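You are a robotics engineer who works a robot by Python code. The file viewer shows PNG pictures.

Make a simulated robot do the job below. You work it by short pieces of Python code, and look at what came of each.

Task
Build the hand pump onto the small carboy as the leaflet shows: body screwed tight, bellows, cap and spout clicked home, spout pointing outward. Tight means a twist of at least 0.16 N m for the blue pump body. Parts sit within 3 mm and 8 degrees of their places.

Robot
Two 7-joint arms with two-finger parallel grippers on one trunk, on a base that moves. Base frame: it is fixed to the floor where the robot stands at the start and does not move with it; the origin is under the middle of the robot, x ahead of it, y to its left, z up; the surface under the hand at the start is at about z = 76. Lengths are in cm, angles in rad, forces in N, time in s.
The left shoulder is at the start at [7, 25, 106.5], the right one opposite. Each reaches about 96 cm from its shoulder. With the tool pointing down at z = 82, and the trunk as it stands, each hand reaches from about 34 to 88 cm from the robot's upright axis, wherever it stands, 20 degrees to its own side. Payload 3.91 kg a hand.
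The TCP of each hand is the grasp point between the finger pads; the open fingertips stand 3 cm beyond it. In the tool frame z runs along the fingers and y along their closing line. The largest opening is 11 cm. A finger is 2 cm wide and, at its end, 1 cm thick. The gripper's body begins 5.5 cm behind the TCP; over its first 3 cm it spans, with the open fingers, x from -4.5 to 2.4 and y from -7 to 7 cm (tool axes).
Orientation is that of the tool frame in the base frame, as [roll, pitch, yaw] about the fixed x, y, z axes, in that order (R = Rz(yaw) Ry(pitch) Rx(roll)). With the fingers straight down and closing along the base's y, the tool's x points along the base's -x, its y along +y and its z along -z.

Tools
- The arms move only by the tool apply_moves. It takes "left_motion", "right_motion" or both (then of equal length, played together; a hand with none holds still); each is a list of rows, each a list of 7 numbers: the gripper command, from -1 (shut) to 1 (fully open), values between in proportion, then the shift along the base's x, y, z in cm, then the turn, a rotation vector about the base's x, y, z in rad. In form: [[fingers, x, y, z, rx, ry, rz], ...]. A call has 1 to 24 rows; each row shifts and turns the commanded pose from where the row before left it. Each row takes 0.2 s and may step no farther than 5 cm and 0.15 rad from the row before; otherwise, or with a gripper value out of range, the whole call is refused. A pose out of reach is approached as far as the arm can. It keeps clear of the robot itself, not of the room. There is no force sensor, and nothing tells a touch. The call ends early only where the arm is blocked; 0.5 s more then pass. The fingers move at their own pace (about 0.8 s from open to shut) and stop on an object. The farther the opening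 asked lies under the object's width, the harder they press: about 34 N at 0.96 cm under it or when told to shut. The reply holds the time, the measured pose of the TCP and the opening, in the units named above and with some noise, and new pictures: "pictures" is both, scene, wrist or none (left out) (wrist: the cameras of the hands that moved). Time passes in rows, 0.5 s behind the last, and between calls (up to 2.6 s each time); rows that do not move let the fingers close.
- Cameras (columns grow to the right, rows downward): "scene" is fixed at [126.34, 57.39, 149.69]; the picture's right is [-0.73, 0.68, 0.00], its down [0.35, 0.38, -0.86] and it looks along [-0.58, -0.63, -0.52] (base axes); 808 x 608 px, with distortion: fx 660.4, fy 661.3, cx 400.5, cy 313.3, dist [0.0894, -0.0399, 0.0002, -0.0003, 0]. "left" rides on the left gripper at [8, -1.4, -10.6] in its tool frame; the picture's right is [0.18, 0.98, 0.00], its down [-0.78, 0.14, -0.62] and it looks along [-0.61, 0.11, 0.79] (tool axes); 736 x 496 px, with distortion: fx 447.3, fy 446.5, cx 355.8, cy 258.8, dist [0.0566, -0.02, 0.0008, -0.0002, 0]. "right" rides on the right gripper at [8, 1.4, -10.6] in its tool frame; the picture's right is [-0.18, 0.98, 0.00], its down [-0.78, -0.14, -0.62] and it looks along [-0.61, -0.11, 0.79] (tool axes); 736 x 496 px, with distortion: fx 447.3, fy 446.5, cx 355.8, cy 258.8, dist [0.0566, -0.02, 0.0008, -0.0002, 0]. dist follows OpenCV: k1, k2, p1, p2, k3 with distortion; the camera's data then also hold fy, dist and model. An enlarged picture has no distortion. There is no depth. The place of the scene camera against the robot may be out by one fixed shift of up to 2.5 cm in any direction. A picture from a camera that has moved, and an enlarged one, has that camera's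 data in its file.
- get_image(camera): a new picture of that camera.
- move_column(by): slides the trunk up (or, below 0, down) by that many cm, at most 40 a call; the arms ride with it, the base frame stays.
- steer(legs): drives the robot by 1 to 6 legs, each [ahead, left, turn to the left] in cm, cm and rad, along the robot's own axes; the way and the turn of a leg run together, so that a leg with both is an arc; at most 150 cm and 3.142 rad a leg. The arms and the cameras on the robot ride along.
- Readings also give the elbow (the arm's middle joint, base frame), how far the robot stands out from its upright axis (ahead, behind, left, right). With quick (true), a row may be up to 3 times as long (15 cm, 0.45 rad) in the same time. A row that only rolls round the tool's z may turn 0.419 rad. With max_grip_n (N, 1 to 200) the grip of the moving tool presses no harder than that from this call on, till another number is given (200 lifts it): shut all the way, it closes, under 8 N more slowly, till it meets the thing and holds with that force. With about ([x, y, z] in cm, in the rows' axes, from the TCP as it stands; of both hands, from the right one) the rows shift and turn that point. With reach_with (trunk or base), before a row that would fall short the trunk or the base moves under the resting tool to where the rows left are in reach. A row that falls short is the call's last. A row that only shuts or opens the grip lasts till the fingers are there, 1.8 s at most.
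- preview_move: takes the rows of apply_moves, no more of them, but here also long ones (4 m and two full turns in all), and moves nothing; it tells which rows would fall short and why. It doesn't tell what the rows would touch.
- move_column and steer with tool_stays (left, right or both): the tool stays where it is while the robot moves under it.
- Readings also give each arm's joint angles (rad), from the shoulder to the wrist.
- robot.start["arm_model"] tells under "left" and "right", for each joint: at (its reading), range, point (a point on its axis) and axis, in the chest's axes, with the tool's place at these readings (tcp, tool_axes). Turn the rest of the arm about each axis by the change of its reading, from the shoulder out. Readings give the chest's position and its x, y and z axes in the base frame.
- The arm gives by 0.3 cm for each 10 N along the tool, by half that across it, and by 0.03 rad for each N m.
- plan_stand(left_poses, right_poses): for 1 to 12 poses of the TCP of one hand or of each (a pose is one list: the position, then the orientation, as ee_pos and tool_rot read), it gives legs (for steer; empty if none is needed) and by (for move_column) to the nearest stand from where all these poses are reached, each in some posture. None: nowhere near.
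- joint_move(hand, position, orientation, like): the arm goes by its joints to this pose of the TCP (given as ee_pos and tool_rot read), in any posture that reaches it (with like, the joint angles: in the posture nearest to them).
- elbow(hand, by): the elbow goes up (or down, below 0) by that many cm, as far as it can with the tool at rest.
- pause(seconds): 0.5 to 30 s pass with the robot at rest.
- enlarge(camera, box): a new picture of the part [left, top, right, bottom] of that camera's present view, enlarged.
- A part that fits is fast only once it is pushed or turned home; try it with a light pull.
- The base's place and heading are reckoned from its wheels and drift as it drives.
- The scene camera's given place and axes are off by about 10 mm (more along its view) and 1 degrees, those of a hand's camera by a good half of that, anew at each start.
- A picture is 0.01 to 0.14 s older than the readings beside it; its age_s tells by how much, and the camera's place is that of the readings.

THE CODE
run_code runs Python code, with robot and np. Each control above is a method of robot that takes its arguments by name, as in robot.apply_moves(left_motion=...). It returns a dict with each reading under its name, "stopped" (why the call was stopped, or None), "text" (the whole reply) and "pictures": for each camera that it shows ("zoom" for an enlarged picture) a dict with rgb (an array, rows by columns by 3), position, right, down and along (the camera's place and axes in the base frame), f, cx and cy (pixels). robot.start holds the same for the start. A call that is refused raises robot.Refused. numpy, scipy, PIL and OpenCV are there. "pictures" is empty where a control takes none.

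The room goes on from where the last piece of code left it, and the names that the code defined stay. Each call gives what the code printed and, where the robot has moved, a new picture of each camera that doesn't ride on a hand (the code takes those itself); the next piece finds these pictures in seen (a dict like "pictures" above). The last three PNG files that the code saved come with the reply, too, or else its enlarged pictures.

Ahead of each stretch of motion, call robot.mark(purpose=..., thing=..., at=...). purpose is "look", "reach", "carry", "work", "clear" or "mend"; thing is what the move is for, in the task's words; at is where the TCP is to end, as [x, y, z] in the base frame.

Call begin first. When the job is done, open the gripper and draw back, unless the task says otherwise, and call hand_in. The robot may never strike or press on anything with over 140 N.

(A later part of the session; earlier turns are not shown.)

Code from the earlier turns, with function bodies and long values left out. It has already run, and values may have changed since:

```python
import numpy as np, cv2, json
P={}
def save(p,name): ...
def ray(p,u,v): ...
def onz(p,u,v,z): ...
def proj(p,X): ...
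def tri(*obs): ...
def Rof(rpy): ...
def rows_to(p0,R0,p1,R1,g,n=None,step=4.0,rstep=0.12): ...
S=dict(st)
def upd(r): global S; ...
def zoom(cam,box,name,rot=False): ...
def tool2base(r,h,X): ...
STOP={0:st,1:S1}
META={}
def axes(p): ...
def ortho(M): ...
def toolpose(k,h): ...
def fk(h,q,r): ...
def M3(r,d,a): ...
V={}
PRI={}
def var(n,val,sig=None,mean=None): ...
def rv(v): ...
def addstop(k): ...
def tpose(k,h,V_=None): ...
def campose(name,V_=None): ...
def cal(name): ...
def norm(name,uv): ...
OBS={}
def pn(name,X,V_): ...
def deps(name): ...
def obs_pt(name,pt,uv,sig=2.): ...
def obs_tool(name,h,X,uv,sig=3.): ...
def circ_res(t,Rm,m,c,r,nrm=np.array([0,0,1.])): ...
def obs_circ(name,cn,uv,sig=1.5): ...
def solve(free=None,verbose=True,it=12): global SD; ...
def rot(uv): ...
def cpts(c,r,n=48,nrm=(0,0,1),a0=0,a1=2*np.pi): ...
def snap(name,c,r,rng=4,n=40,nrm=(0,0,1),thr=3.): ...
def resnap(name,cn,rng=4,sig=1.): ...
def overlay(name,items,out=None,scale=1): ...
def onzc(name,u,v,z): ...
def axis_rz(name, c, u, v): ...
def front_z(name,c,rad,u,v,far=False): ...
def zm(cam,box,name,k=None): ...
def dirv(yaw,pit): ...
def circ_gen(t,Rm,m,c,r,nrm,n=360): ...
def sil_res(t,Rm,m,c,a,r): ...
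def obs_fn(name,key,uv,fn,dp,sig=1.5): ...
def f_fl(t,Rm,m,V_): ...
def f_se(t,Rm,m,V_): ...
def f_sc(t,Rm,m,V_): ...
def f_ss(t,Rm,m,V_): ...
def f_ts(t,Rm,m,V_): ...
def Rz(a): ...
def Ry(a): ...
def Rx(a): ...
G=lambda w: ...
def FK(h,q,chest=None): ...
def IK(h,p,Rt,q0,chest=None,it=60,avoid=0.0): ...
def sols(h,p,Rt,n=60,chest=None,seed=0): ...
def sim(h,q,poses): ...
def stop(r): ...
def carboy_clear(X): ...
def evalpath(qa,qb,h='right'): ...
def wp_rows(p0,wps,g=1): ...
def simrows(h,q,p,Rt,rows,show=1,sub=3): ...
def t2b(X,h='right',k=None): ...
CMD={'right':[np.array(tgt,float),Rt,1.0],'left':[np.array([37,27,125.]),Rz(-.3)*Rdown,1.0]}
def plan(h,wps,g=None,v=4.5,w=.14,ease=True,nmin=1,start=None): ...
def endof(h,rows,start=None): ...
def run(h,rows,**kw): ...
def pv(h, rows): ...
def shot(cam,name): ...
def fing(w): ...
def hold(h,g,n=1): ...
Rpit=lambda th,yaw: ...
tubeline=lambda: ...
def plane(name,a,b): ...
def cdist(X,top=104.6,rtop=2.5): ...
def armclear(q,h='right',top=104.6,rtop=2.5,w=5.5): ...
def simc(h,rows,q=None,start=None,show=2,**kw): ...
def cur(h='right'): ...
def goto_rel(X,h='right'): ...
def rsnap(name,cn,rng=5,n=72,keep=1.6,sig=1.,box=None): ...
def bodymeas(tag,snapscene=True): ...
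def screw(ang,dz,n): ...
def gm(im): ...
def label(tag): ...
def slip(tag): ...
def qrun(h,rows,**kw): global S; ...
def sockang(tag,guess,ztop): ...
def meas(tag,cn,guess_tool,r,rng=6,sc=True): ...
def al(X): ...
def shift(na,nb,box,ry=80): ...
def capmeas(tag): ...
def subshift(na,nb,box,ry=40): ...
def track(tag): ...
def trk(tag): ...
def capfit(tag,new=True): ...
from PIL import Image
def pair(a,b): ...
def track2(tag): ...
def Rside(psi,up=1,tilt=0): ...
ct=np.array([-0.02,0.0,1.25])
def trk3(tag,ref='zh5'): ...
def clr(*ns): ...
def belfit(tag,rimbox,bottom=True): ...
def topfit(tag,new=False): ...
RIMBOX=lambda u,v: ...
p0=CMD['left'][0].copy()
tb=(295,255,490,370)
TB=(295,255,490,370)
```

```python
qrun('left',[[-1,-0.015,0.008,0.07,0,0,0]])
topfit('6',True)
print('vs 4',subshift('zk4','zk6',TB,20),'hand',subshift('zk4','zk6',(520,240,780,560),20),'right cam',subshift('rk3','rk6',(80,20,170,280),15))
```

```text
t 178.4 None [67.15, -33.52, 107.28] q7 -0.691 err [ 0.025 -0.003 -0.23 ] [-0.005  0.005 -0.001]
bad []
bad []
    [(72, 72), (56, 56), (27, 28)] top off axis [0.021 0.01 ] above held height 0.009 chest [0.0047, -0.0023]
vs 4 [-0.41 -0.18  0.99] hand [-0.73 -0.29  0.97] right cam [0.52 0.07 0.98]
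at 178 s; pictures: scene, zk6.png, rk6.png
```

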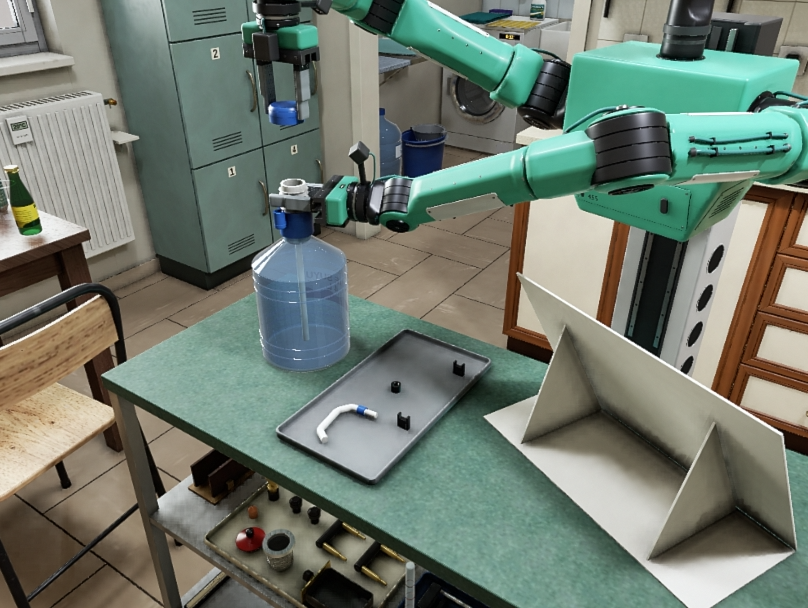

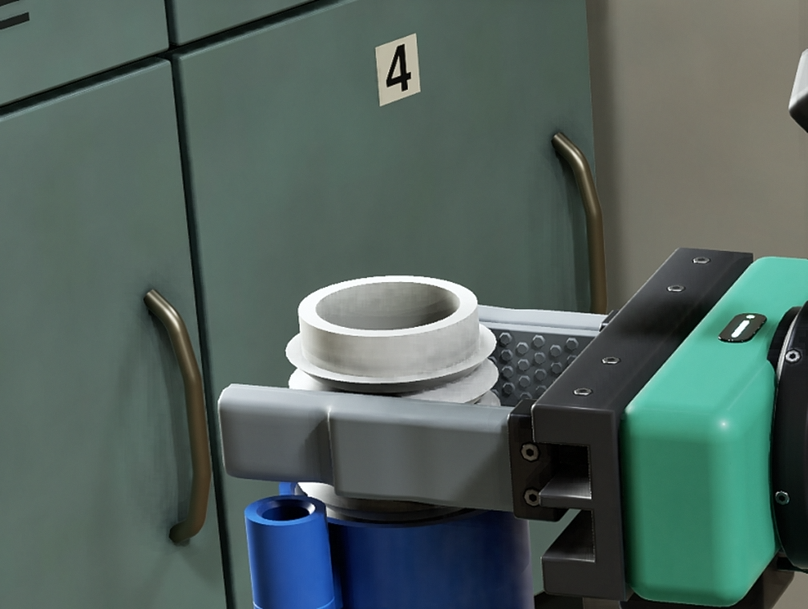

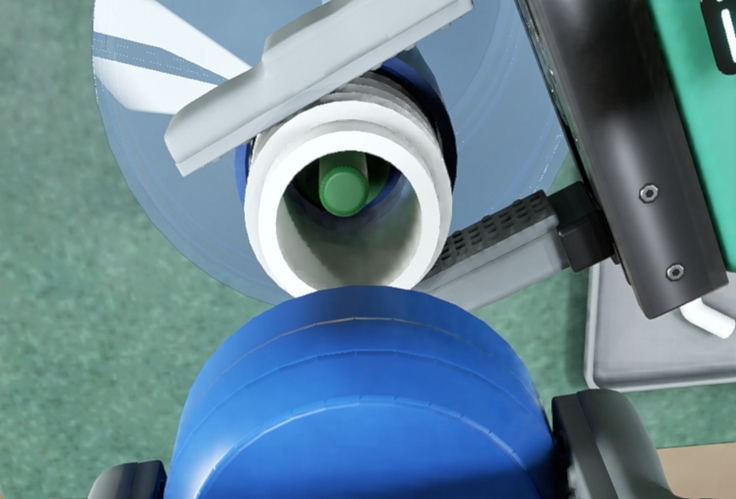

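```python
def both(lrows,rrows,**kw):
    n=max(len(lrows),len(rrows))
    lrows=lrows+[[lrows[-1][0],0,0,0,0,0,0]]*(n-len(lrows));rrows=rrows+[[rrows[-1][0],0,0,0,0,0,0]]*(n-len(rrows))
    r=robot.apply_moves(left_motion=lrows,right_motion=rrows,**kw);CMD['left']=endof('left',lrows);CMD['right']=endof('right',rrows)
    if r['stopped']: print(r['text'])
    stop(r);return r
p0=CMD['right'][0].copy();tg=p0+[0,0,-10.0]
robot.mark(purpose='carry',thing='cap',at=[float(tg[0]),float(tg[1]),float(tg[2]-1.3)])
lrows=[[-1,0.04,-0.02,-0.2,0,0,0],[-1,0,0,0,0,0,0],[G(6.4),0,0,0,0,0,0]]
rrows=plan('right',[(tg,None)],v=2.0)
both(lrows,rrows)
zm('scene',[245,140,345,225],'zm1');zm('right',[200,10,560,370],'rm1');zm('left',[160,0,560,400],'lm1')
```

```text
t 180.0 stopped None
left [67.19, -33.45, 107.44] [-2.284, -1.57, -1.817] gap 6.42 q [1.723, -0.208, -2.039, 1.215, -0.476, -0.534, -0.689] elb [45.52, 14.89, 121.7]
right [66.98, -33.24, 113.8] [-3.14, -0.003, -2.842] gap 5.39 q [2.049, 0.759, -1.911, 1.37, 1.902, -1.639, 0.265] elb [34.01, -50.99, 130.04]
at 180 s; pictures: scene, zm1.png, rm1.png, lm1.png
```

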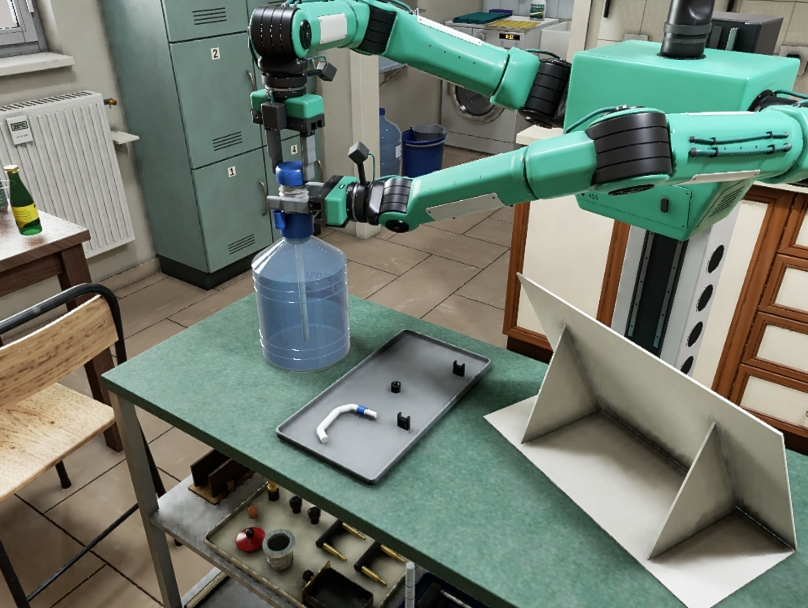

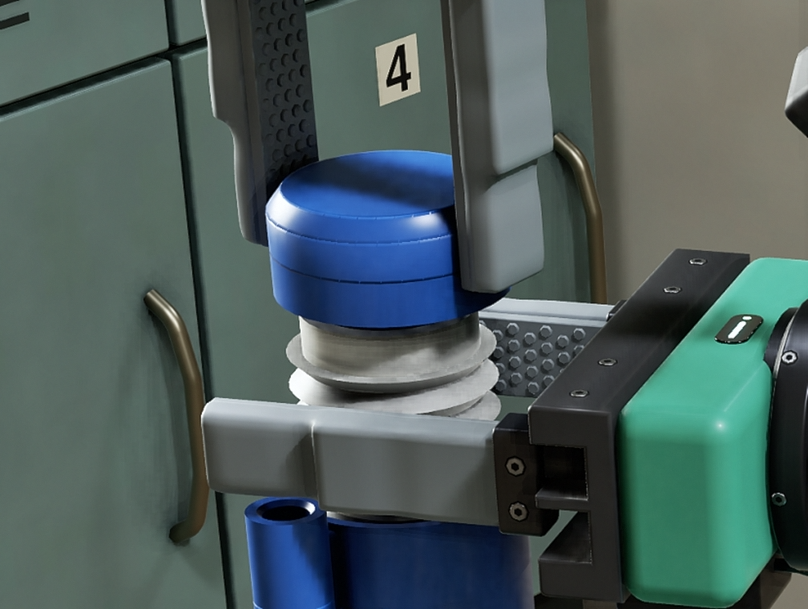

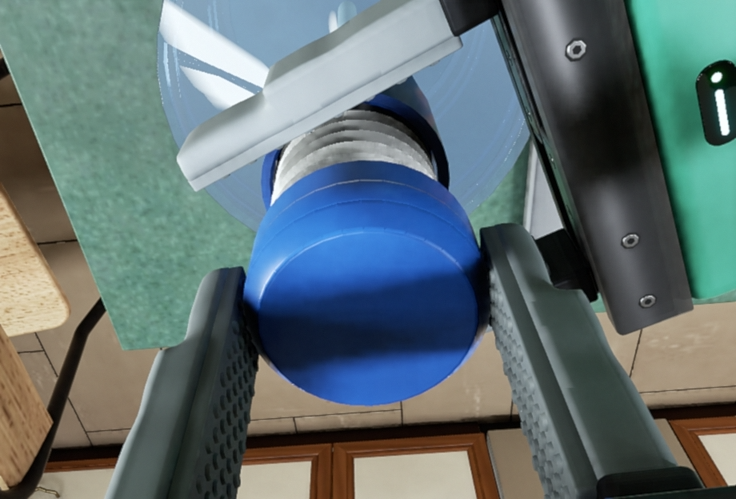

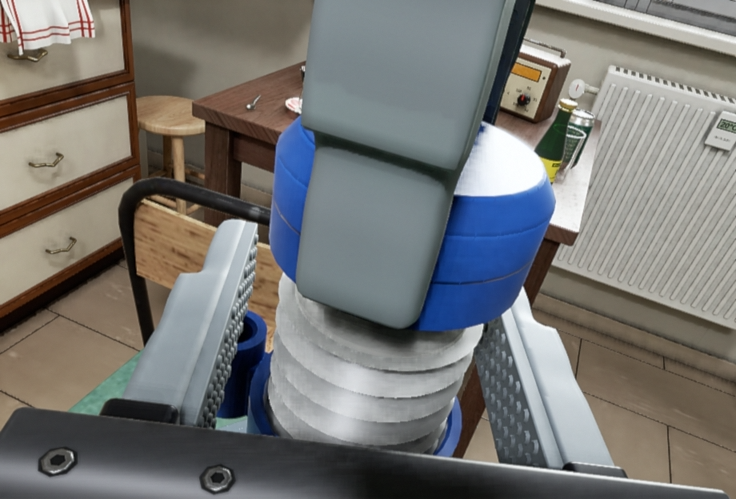

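```python
k=max(STOP)
t,Rm=cur();var('cm',np.r_[t+Rm@ct,2.41]);PRI['cm']=(V['cm'].copy(),np.array([1,1,1,.003]))
print(V['cm'])
var('rib',np.r_[67.085,-33.415,108.62,2.42]);PRI['rib']=(V['rib'].copy(),np.array([.005,.005,.2,.05]))
print(rsnap('zm1','rib',4,box=lambda u,v:v>340));solve(free=['rib'],verbose=False);print(V['rib']);clr('zm1')
items=[cpts(V['cm'][:3],2.41),cpts(V['cm'][:3]-[0,0,2.49],2.8),cpts(V['rib'][:3],V['rib'][3]),cpts(V['rib'][:3]-[0,0,.8],V['rib'][3]),cpts(V['bf'][:3],2.94)]
overlay('zm1',items,'o1',2);overlay('rm1',items,'o2',2);overlay('lm1',items,'o3',2)
Image.open('o1.png').crop((450,250,1150,1100)).save('o1.png');Image.open('o2.png').crop((400,100,1100,900)).save('o2.png');Image.open('o3.png').crop((400,200,1200,950)).save('o3.png')
```

```text
[ 66.996 -33.237 112.55    2.41 ]
(37, 39)
bad []
[ 67.085 -33.415 108.614   2.471]
at 180 s; pictures: o1.png, o2.png, o3.png
```

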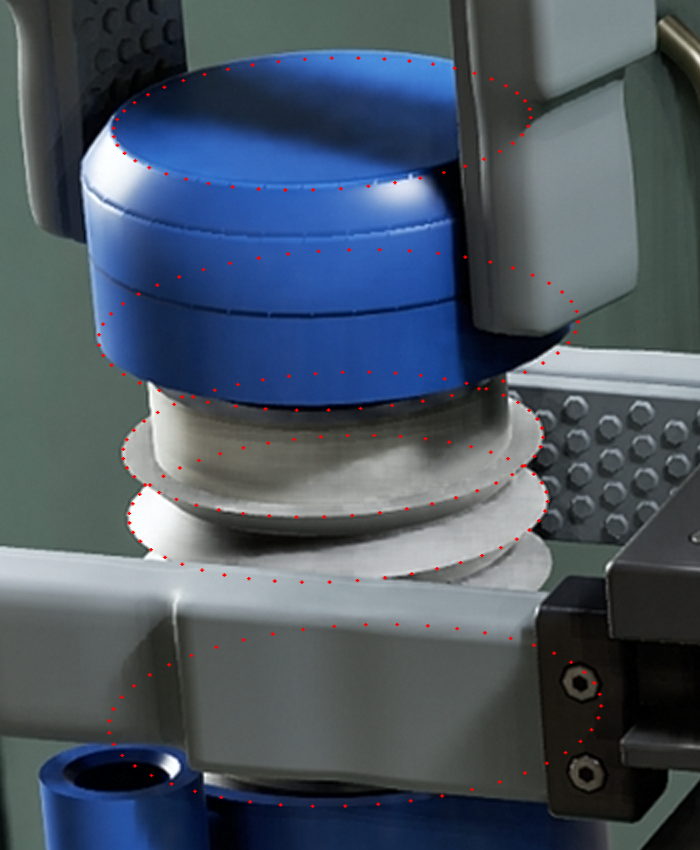

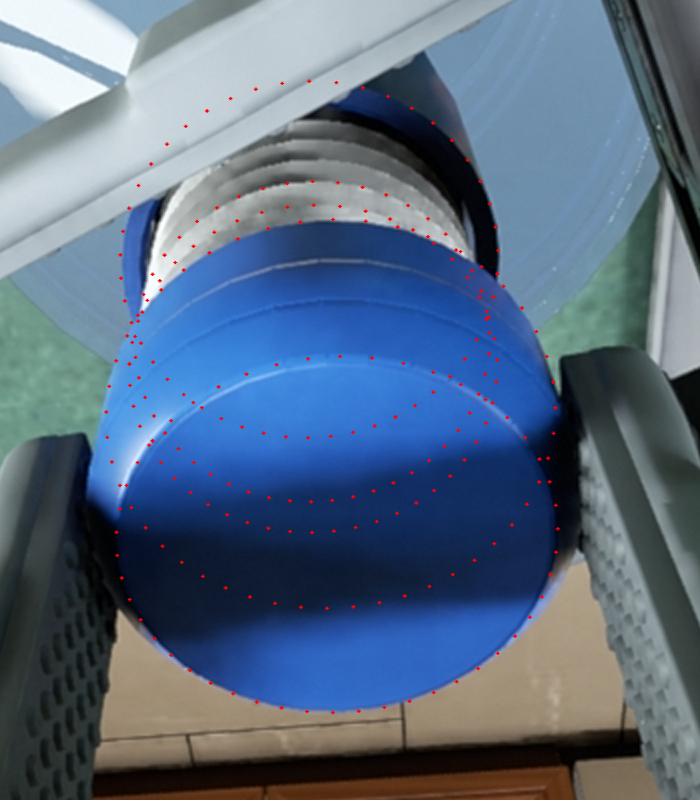

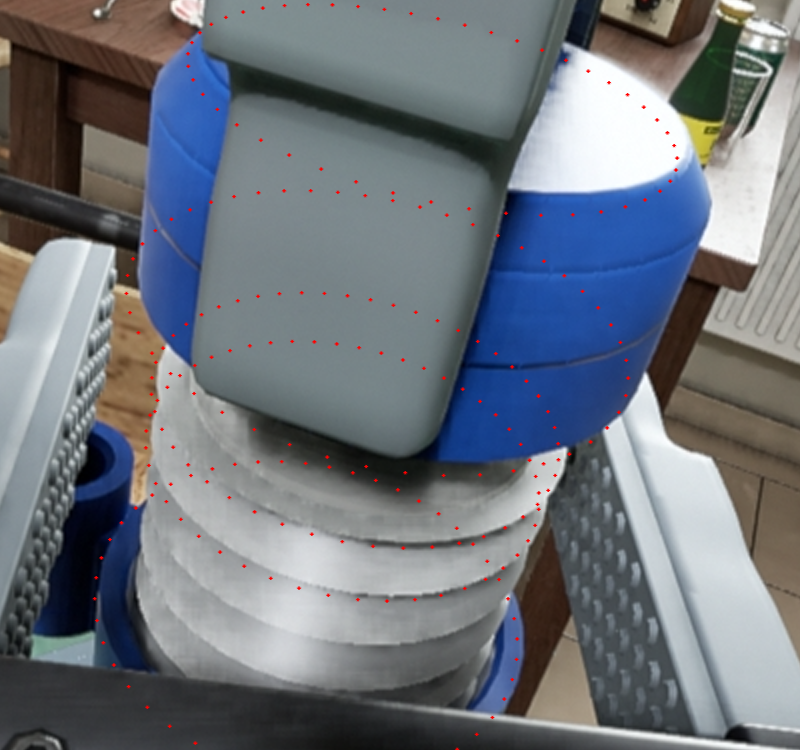

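```python
var('cbt',np.r_[V['cm'][:3]+[0.0,-0.12,-2.42],2.78]);PRI['cbt']=(V['cbt'].copy(),np.array([1,1,1,.05]))
V['cm'][:3]+=[0,-0.12,0.07]
for i in(2,3,4): var(f'rib{i}',np.r_[67.085,-33.415,108.614-.8*(i-1),2.47]);PRI[f'rib{i}']=(V[f'rib{i}'].copy(),np.array([.003,.003,.05,.005]))
PRI['rib']=(V['rib'].copy(),np.array([.003,.003,.003,.003]))
def capfit2(tag,new=False,first=False):
    z,r_,l_='zm'+tag,'rm'+tag,'lm'+tag
    if new: zm('scene',[245,140,345,225],z);zm('right',[200,10,560,370],r_);zm('left',[160,0,560,400],l_)
    k=META[z][1];nr,nl=f'n_right{k}',f'n_left{k}'
    for n in(nr,nl): PRI[n]=(np.zeros(6),np.array([.15,.15,.15,.003,.003,.003]))
    if not first:
        # start from the last fit: the left hand has not moved, the cap has not moved in the right hand
        t0,R0=tpose(KM,'left');t1,R1=toolpose(k,'left');V[nl][:3]=t0-t1;V[nl][3:]=cv2.Rodrigues(R0@R1.T)[0].ravel()
        t1,R1=toolpose(k,'right');V[nr][:3]=V['cm'][:3]-(t1+R1@CT)
    ul=proj(cal(l_),V['cbt'][:3]);uz=proj(cal(z),V['cbt'][:3])
    for it in range(3):
        w=(7,4,2.5)[it]
        o=[rsnap(z,'cbt',w,box=lambda u,v:v>uz[1]+6 and u<455),rsnap(z,'cm',w,box=lambda u,v:u<445),
           rsnap(r_,'cm',w),rsnap(r_,'cbt',w,n=144,box=lambda u,v:v<185),rsnap(r_,'bf',min(w,4),n=144,box=lambda u,v:(u>385 and v<180) or (u<275 and 150<v<200)),
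           rsnap(l_,'cbt',w,n=144,box=lambda u,v:v>ul[1]+15 and(u>425 or u<290)),rsnap(l_,'rib2',min(w,4),n=144,box=lambda u,v:v>345),rsnap(l_,'rib3',min(w,4),n=144,box=lambda u,v:v>375),rsnap(l_,'bf',min(w,4),n=144,box=lambda u,v:370<v<440 and(u<262 or u>450))]
        OBS[(z,'link')]=(lambda V_:np.r_[(V_['cm'][:2]-V_['cbt'][:2])/.025],['cm','cbt'])
        solve(free=['cm','cbt',nr,nl]+(['rib2','rib3'] if first else []),verbose=False)
    print(o);print('   cap top off',V['cm'][:2]-V['rib'][:2],'lower edge off',V['cbt'][:2]-V['rib'][:2],'top z',V['cm'][2].round(3),'edge over rib',(V['cbt'][2]-V['rib'][2]).round(3),'R',V['cbt'][3].round(3),SD['cbt'][:3],'chest',S['chest axes'][2][:2]);clr(z,r_,l_)
capfit2('1',first=True);KM=META['zm1'][1]
t,Rm=cur();CT=Rm.T@(V['cm'][:3]-t);print(CT,V[f'n_left{KM}'],V[f'n_right{KM}'])
items=[cpts(V['cm'][:3],2.41),cpts(V['cbt'][:3],V['cbt'][3]),cpts(V['rib2'][:3],V['rib'][3]),cpts(V['rib3'][:3],V['rib'][3]),cpts(V['bf'][:3],2.94)]
overlay('zm1',items,'o1',2);overlay('rm1',items,'o2',2);overlay('lm1',items,'o3',2)
Image.open('o1.png').crop((450,250,1150,1100)).save('o1.png');Image.open('o2.png').crop((400,100,1100,900)).save('o2.png');Image.open('o3.png').crop((400,200,1200,950)).save('o3.png')
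```

```text
bad []
bad []
bad []
[(24, 25), (46, 51), (66, 72), (29, 29), (41, 42), (33, 33), (56, 57), (53, 53), (31, 32)]
   cap top off [-0.09   0.132] lower edge off [-0.092  0.128] top z 112.595 edge over rib 1.498 R 2.798 [0.013 0.022 0.015] chest [0.0045, -0.0019]
[-0.046 -0.011  1.3  ] [ 0.068 -0.002 -0.141 -0.     0.001 -0.   ] [-0.027 -0.045  0.095  0.001  0.001 -0.   ]
at 180 s; pictures: o1.png, o2.png, o3.png
```

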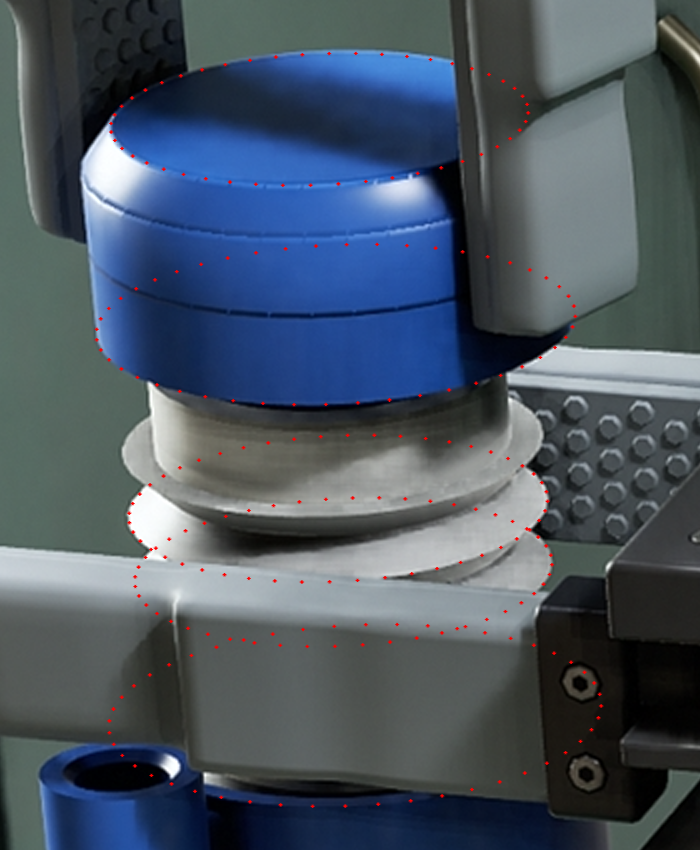

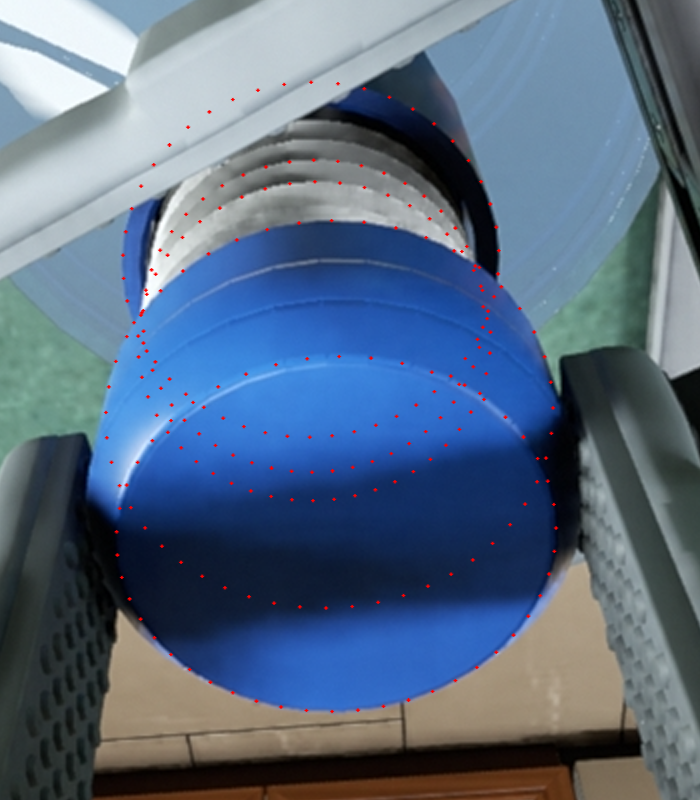

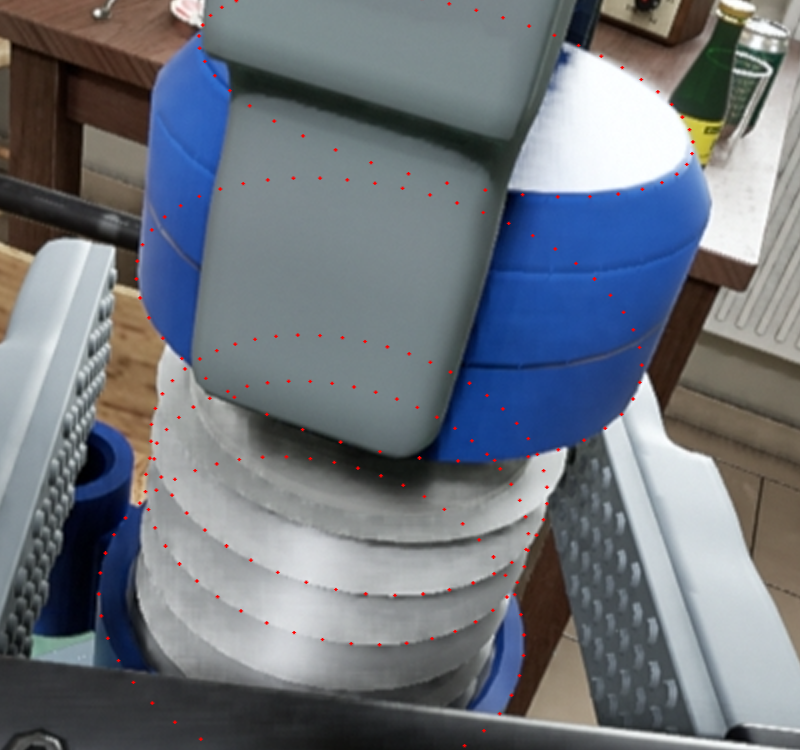

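```python
d=np.array([0.09,-0.13,-1.15])
qrun('right',[[-1,0.09,-0.13,-0.3,0,0,0],[-1,0,0,-0.45,0,0,0],[-1,0,0,-0.4,0,0,0]])
for n in('cm','cbt'): V[n][:3]+=d;PRI[n]=(np.r_[V[n][:3],V[n][3]],np.array([1,1,1,.003]))
capfit2('2',new=True)
RB=(300,372,500,400)
print('ribs scene',subshift('zm1','zm2',RB,10),'ribs left',subshift('lm1','lm2',(262,362,470,440),10))
```

```text
t 180.9 None [67.26, -33.53, 112.78] q7 0.26 err [ 0.075 -0.08   0.13 ] [-0.002  0.002 -0.   ]
bad []
bad []
bad []
[(22, 23), (47, 52), (65, 72), (30, 30), (35, 37), (31, 33), (56, 56), (51, 53), (32, 34)]
   cap top off [ 0.072 -0.033] lower edge off [ 0.067 -0.032] top z 111.532 edge over rib 0.435 R 2.798 [0.01  0.018 0.011] chest [0.0044, -0.002]
ribs scene [0.22 0.01 0.68] ribs left [-0.21  0.48  0.82]
at 181 s; pictures: scene, zm2.png, rm2.png, lm2.png
```

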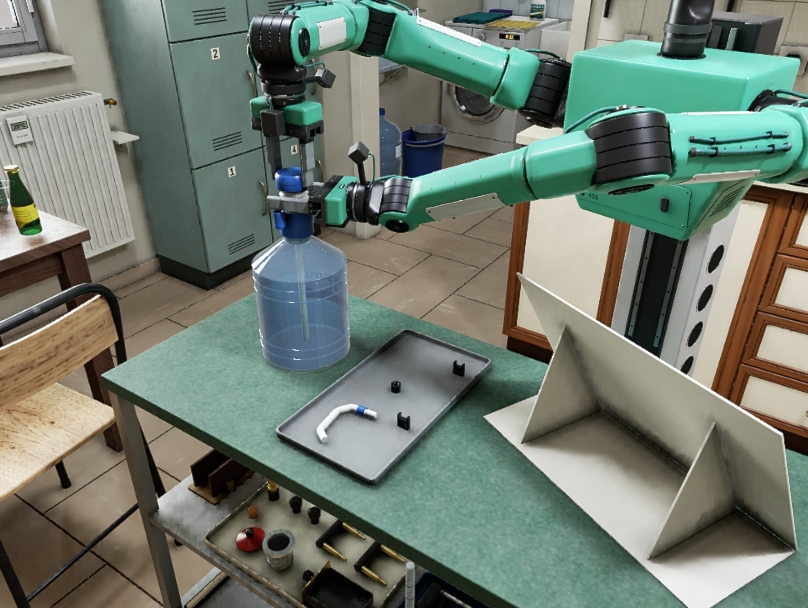

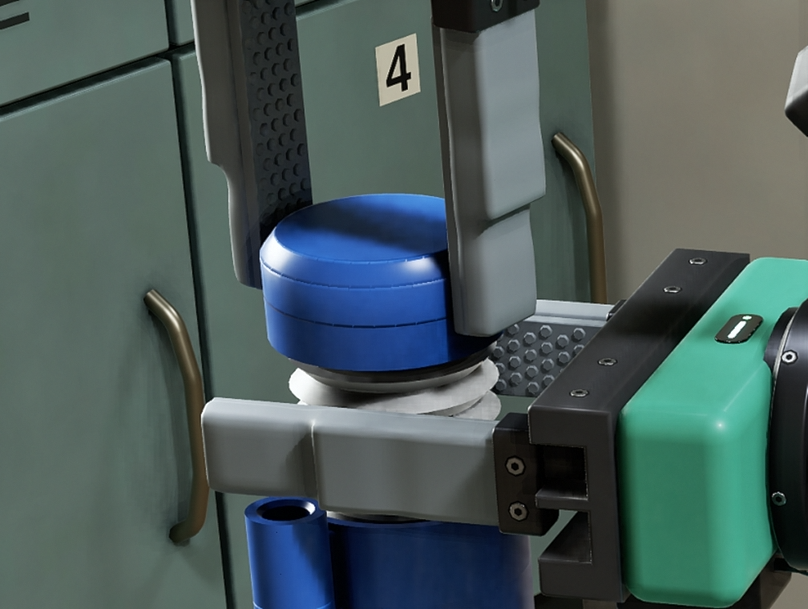

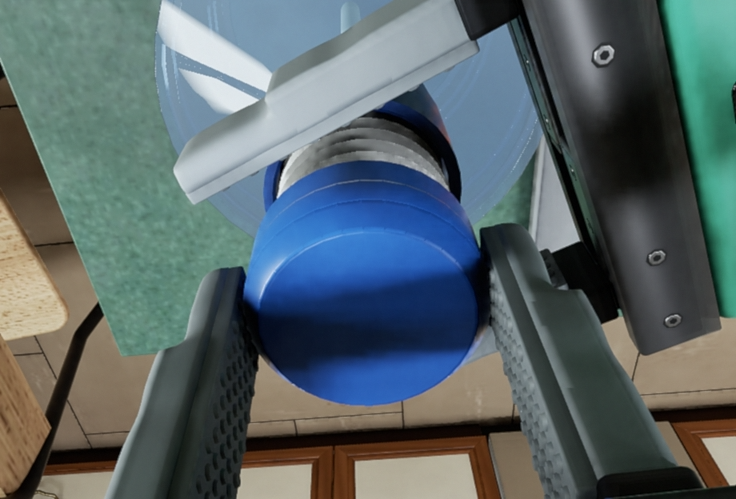

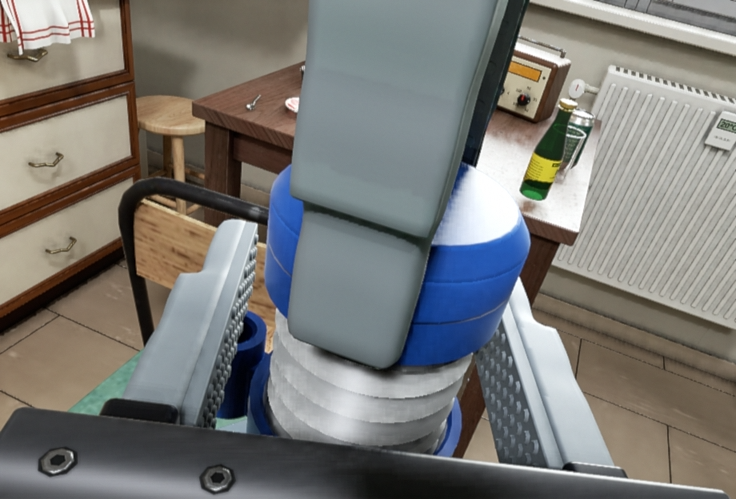

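```python
def mv_cap(d):
    for n in('cm','cbt'): V[n][:3]+=d;PRI[n]=(V[n].copy(),np.array([1,1,1,.003]))
def ribs(tag): print('   ribs scene',subshift('zm1','zm'+tag,(400,385,505,415),10),subshift('zm2','zm'+tag,(285,378,505,400),6),'ribs left',subshift('lm2','lm'+tag,(275,375,440,440),10),'rim left',subshift('lm2','lm'+tag,(225,310,272,425),10))
qrun('right',[[-1,-0.02,0.01,-0.3,0,0,0]]);mv_cap([-0.02,0.01,-0.3])
capfit2('3',new=True);ribs('3')
```

```text
t 181.5 None [67.06, -33.46, 112.41] q7 0.258 err [-0.105 -0.02   0.06 ] [-0.001  0.005 -0.   ]
bad []
bad []
bad []
[(22, 24), (48, 50), (65, 72), (31, 31), (33, 35), (30, 35), (50, 54), (51, 52), (32, 33)]
   cap top off [ 0.032 -0.057] lower edge off [ 0.022 -0.046] top z 111.252 edge over rib 0.149 R 2.8 [0.01  0.017 0.011] chest [0.0042, -0.0018]
   ribs scene [-0.    0.31  0.46] [0.14 0.69 0.57] ribs left [-0.26 -0.69  0.74] rim left [ 0.07 -0.26  0.99]
at 181 s; pictures: scene, zm3.png, rm3.png, lm3.png
```

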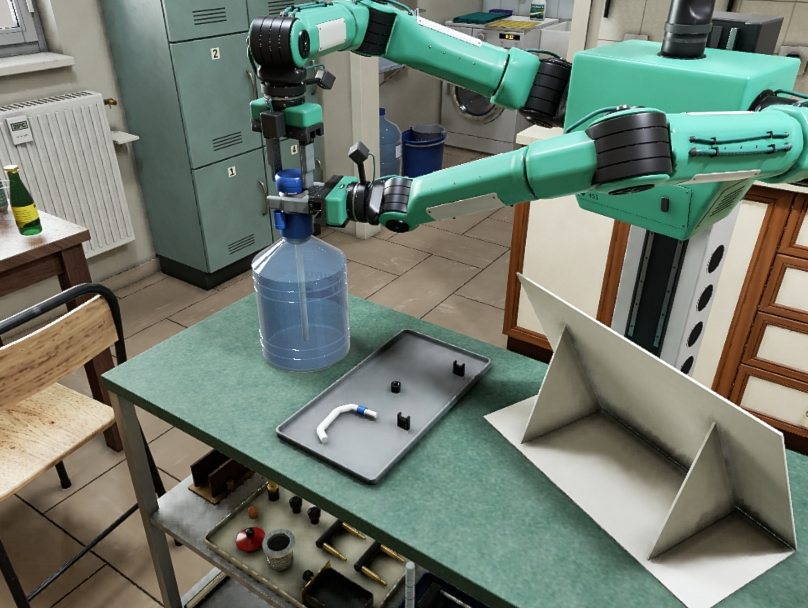

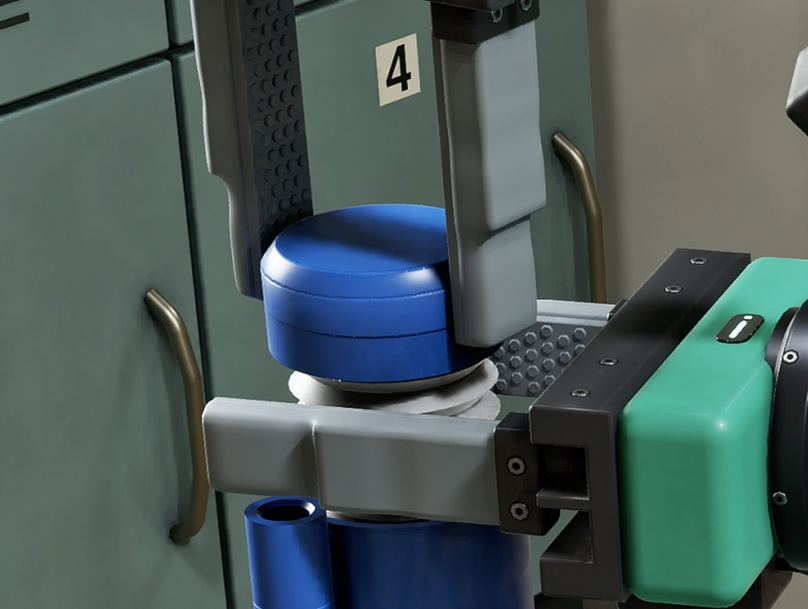

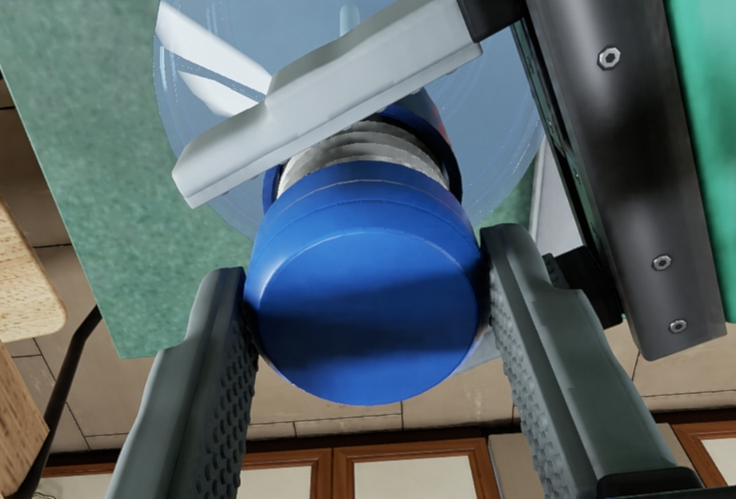

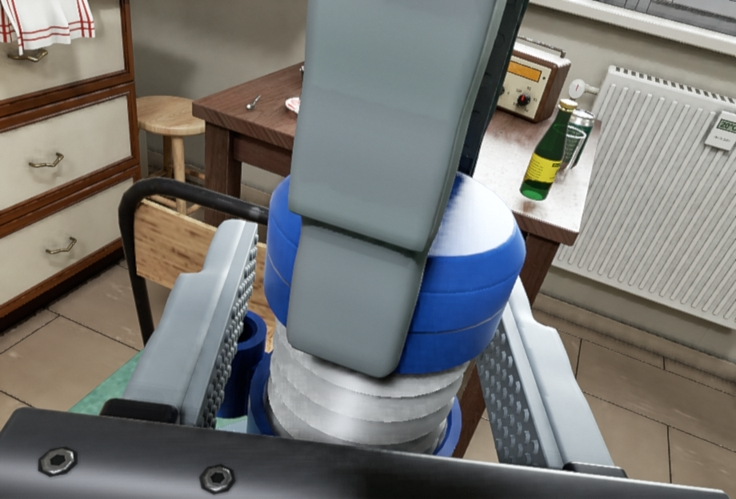

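```python
p0=CMD['right'][0].copy()
robot.mark(purpose='work',thing='press the cap home',at=[float(p0[0]),float(p0[1]),float(p0[2]-0.13)])
qrun('right',[[-1,0.01,0.01,-0.2,0,0,0],[-1,0.005,0.01,-0.2,0,0,0]]);mv_cap([-0.02,0.03,-0.08])
capfit2('4',new=True);ribs('4')
print('cap scene',subshift('zm3','zm4',(255,200,440,390),15),'cap left',subshift('lm3','lm4',(425,200,530,370),15))
```

```text
t 182.0 None [67.04, -33.45, 112.38] q7 0.26 err [-0.14 -0.03  0.43] [-0.001  0.001 -0.001]
bad [(('lm4', 'cbt'), 1.5)]
bad []
bad []
[(24, 24), (46, 50), (61, 72), (30, 30), (34, 35), (28, 30), (51, 54), (49, 52), (32, 34)]
   cap top off [ 0.009 -0.07 ] lower edge off [ 0.001 -0.061] top z 111.187 edge over rib 0.09 R 2.801 [0.01  0.017 0.011] chest [0.0035, -0.0015]
   ribs scene [-15.   -10.     0.27] [0.09 1.03 0.45] ribs left [-1.59 -0.99  0.67] rim left [-0.55 -0.14  0.93]
cap scene [0.53 2.06 0.96] cap left [-0.7   0.63  0.86]
at 182 s; pictures: scene, zm4.png, rm4.png, lm4.png
```

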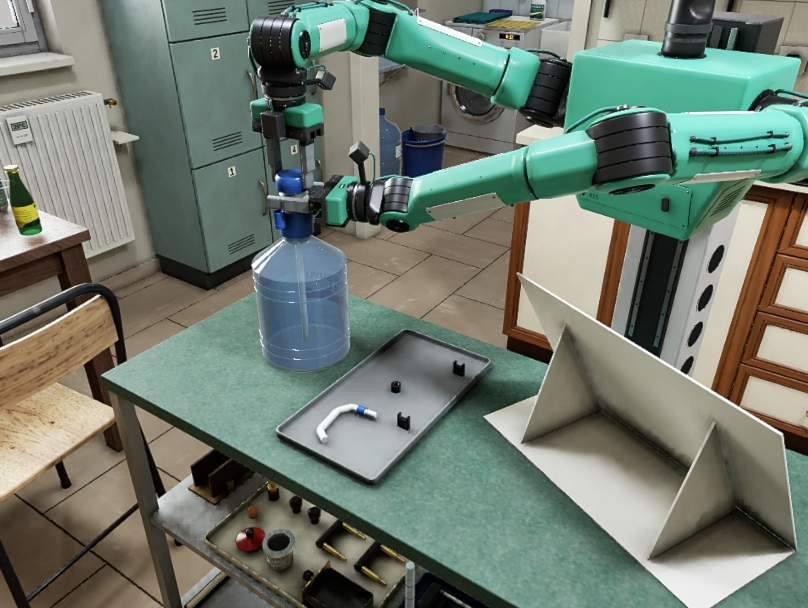

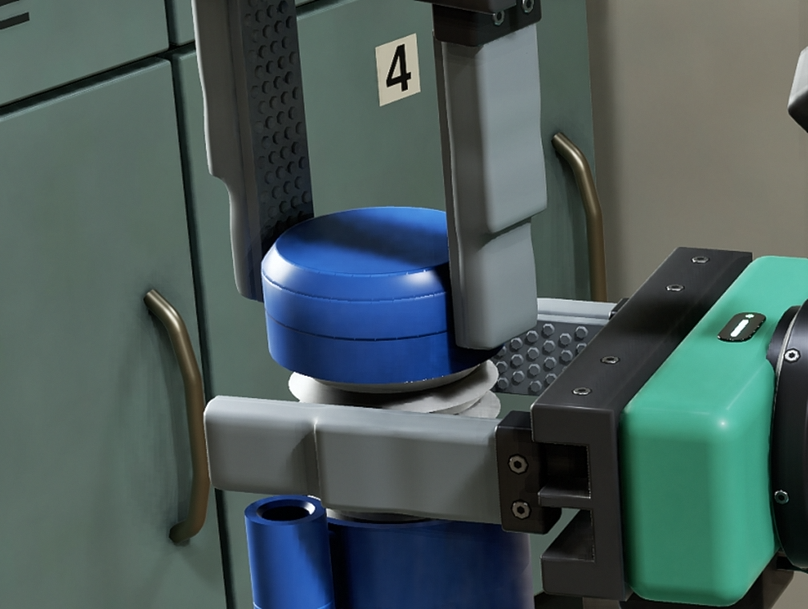

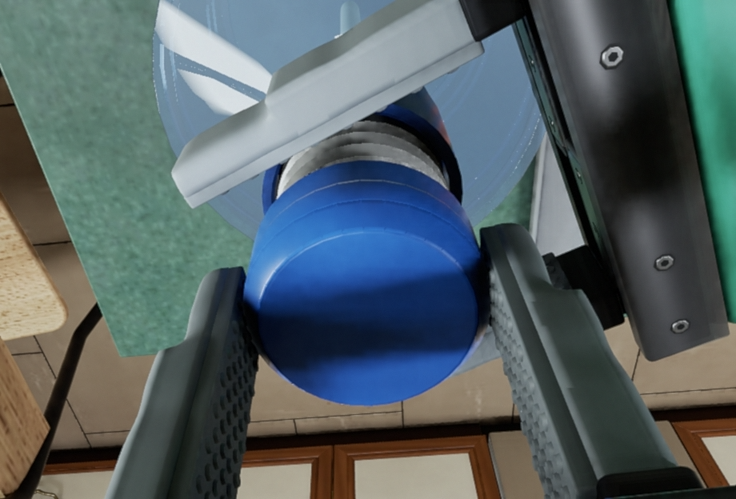

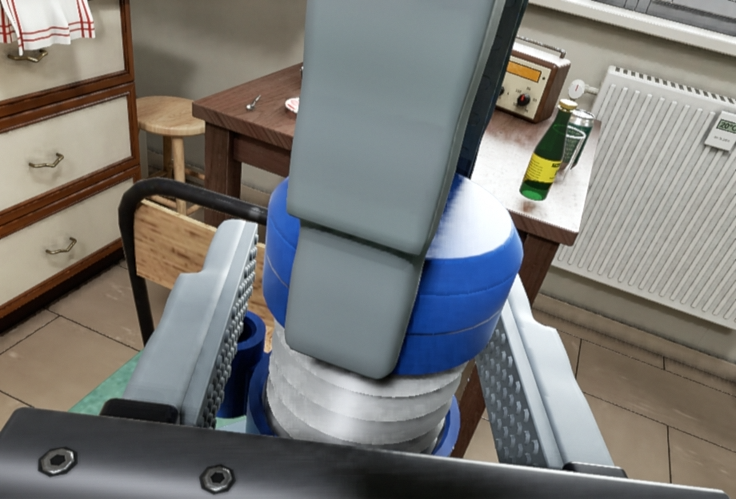

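```python
def edges(name,cn,box,w=3):
    # shift in cm of a known circle's edge, by a free x,y fit in one picture
    uv=snap(name,V[cn][:3],V[cn][3],w,144);uv=uv[np.array([bool(box(*q)) for q in uv])];return uv
def ribfit(tag):
    z,l_='zm'+tag,'lm'+tag;k=META[z][1];nl=f'n_left{k}';out=[]
    for n in('rib2','rib3'):
        var('t_'+n,V[n]);PRI['t_'+n]=(V[n].copy(),np.array([.2,.2,.003,.002]))
    rsnap(z,'t_rib2',2.5,n=144,box=lambda u,v:(u<312 and 376<v<398) or (u>440 and 372<v<412))
    rsnap(l_,'t_rib2',3,n=144,box=lambda u,v:v>368 or u<285 and v>345);rsnap(l_,'t_rib3',3,n=144,box=lambda u,v:v>375);rsnap(l_,'bf',3,n=144,box=lambda u,v:370<v<440 and(u<262 or u>450))
    OBS[(z,'link')]=(lambda V_:(V_['t_rib2'][:2]-V_['t_rib3'][:2])/.004,['t_rib2','t_rib3'])
    solve(free=['t_rib2','t_rib3',nl],verbose=False);print(tag,V['t_rib2'][:2]-V['rib2'][:2],SD['t_rib2'][:2]);clr(z,l_)
for t_ in '1234': ribfit(t_)
im=np.vstack([cv2.resize(P['zm'+t_]['rgb'][350:430,275:515],None,fx=4,fy=4,interpolation=cv2.INTER_CUBIC) for t_ in '234']);Image.fromarray(im).save('o1.png')
im=np.hstack([cv2.resize(P['lm'+t_]['rgb'][300:460,235:485],None,fx=2,fy=2,interpolation=cv2.INTER_CUBIC) for t_ in '234']);Image.fromarray(im).save('o2.png')
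print('vs seated cap',subshift('zc9','zm4',(265,235,445,355)),subshift('zc9','zm3',(265,235,445,355)))
```

```text
bad []
1 [-0.002 -0.008] [0.014 0.016]
bad []
2 [-0.002 -0.008] [0.014 0.016]
bad []
3 [ 0.004 -0.016] [0.014 0.016]
bad []
4 [ 0.01  -0.009] [0.014 0.016]
vs seated cap [-5.94 -3.9   0.93] [-6.52 -5.93  0.92]
at 182 s; pictures: o1.png, o2.png
```

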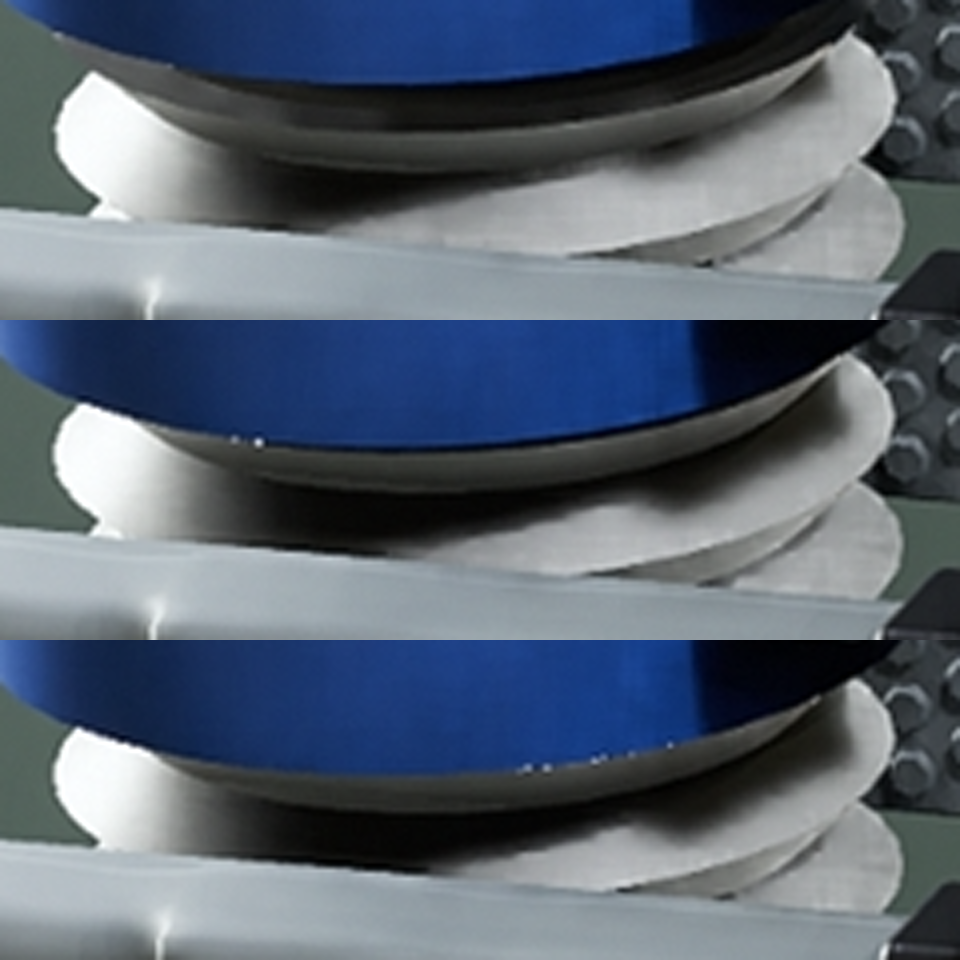

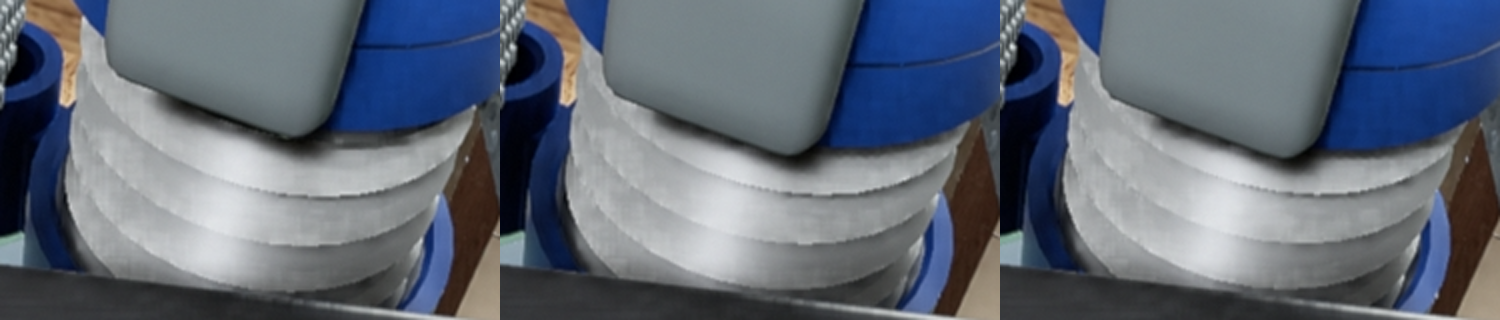

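```python
qrun('right',[[-1,0.02,-0.01,-0.16,0,0,0]]);mv_cap([0,0.03,-0.05])
capfit2('5',new=True);ribfit('5')
print('cap scene',subshift('zm4','zm5',(255,200,440,390),15),'vs seated',subshift('zc9','zm5',(265,235,445,355)))
```

```text
t 182.4 None [67.04, -33.44, 112.37] q7 0.26 err [-0.16 -0.01  0.58] [-0.001  0.001 -0.001]
bad [(('lm5', 'cbt'), 1.5)]
bad []
bad []
[(24, 24), (46, 50), (62, 72), (31, 31), (34, 35), (28, 33), (46, 49), (50, 52), (31, 33)]
   cap top off [ 0.013 -0.059] lower edge off [ 0.01 -0.05] top z 111.18 edge over rib 0.084 R 2.802 [0.01  0.017 0.011] chest [0.0031, -0.0014]
bad []
5 [ 0.011 -0.004] [0.014 0.016]
cap scene [0.19 0.44 0.97] vs seated [-5.59 -3.42  0.91]
at 182 s; pictures: scene, zm5.png, rm5.png, lm5.png
```

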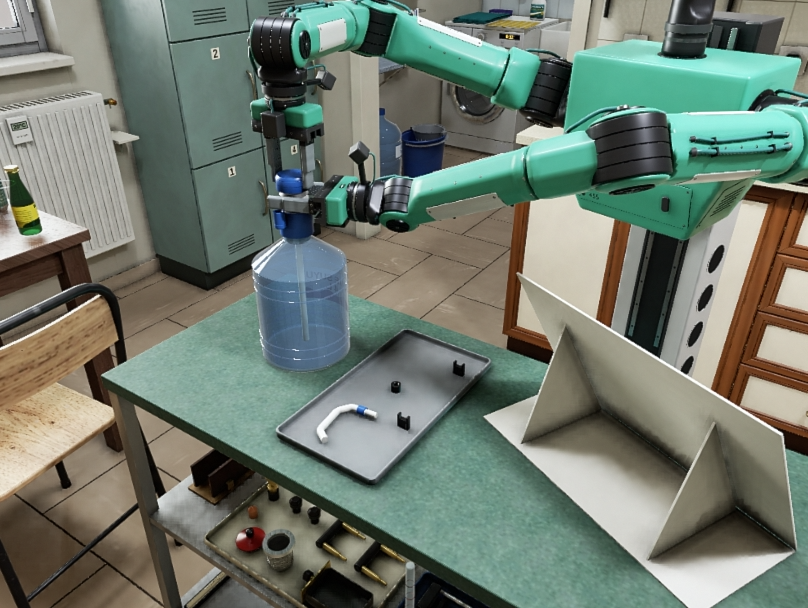

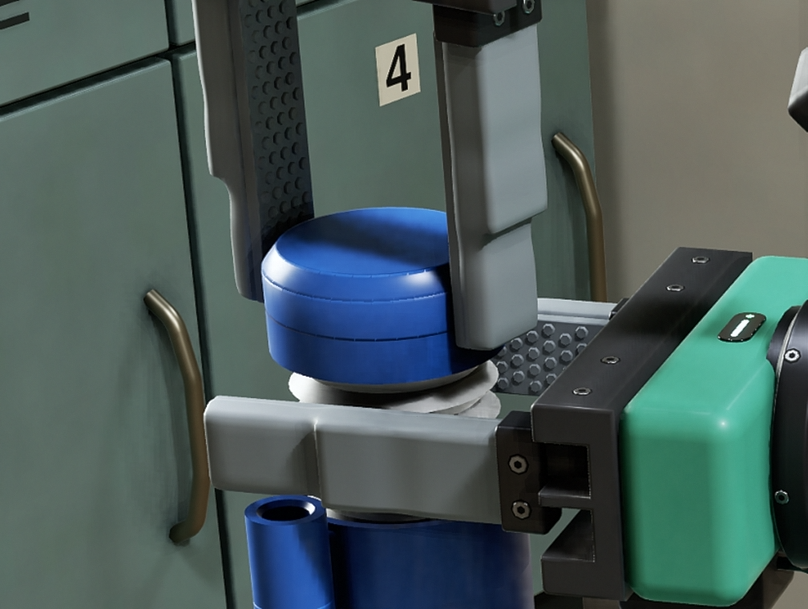

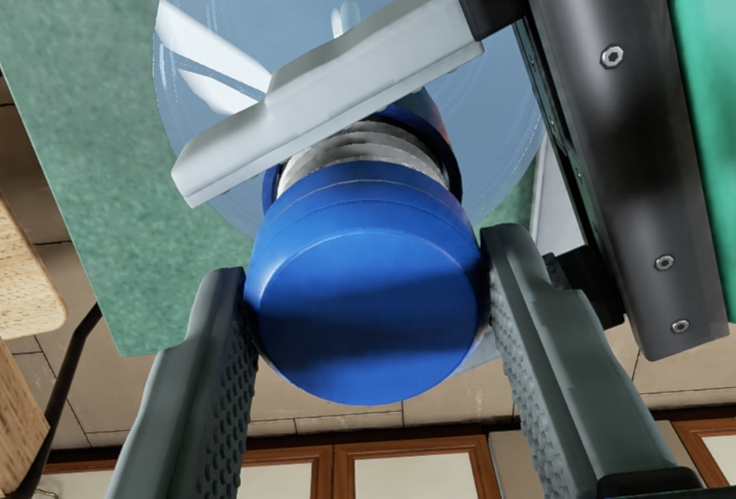

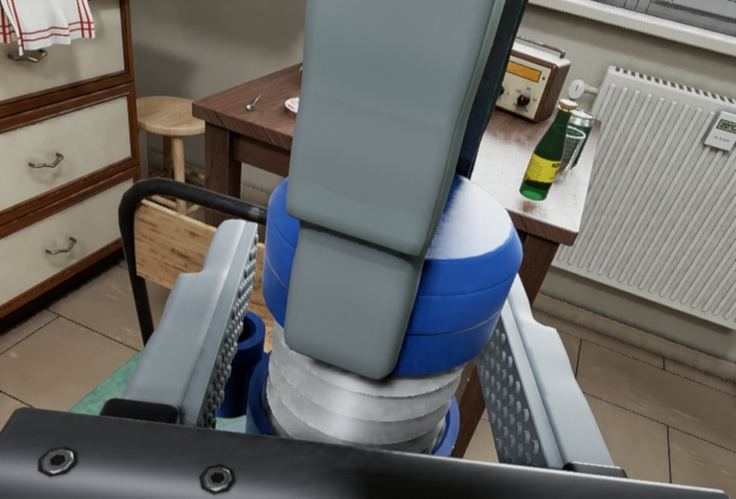

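```python
qrun('right',[[-1,0.025,-0.012,-0.16,0,0,0]]);mv_cap([0,0.02,-0.03])
capfit2('6',new=True);ribfit('6')
print('cap scene',subshift('zm5','zm6',(255,200,440,390),15),'vs seated',subshift('zc9','zm6',(265,235,445,355)))
```

```text
t 182.9 None [67.05, -33.37, 112.38] q7 0.258 err [-0.175  0.072  0.75 ] [ 0.001  0.003 -0.001]
bad [(('lm6', 'cbt'), 1.9)]
bad []
bad []
[(24, 25), (46, 50), (62, 71), (31, 31), (33, 34), (24, 32), (31, 46), (49, 52), (31, 35)]
   cap top off [ 0.001 -0.062] lower edge off [-0.009 -0.054] top z 111.071 edge over rib -0.028 R 2.805 [0.01  0.016 0.011] chest [0.0027, -0.0012]
bad []
6 [ 0.042 -0.011] [0.014 0.016]
cap scene [0.37 4.23 0.94] vs seated [-5.03  1.    0.93]
at 183 s; pictures: scene, zm6.png, rm6.png, lm6.png
```

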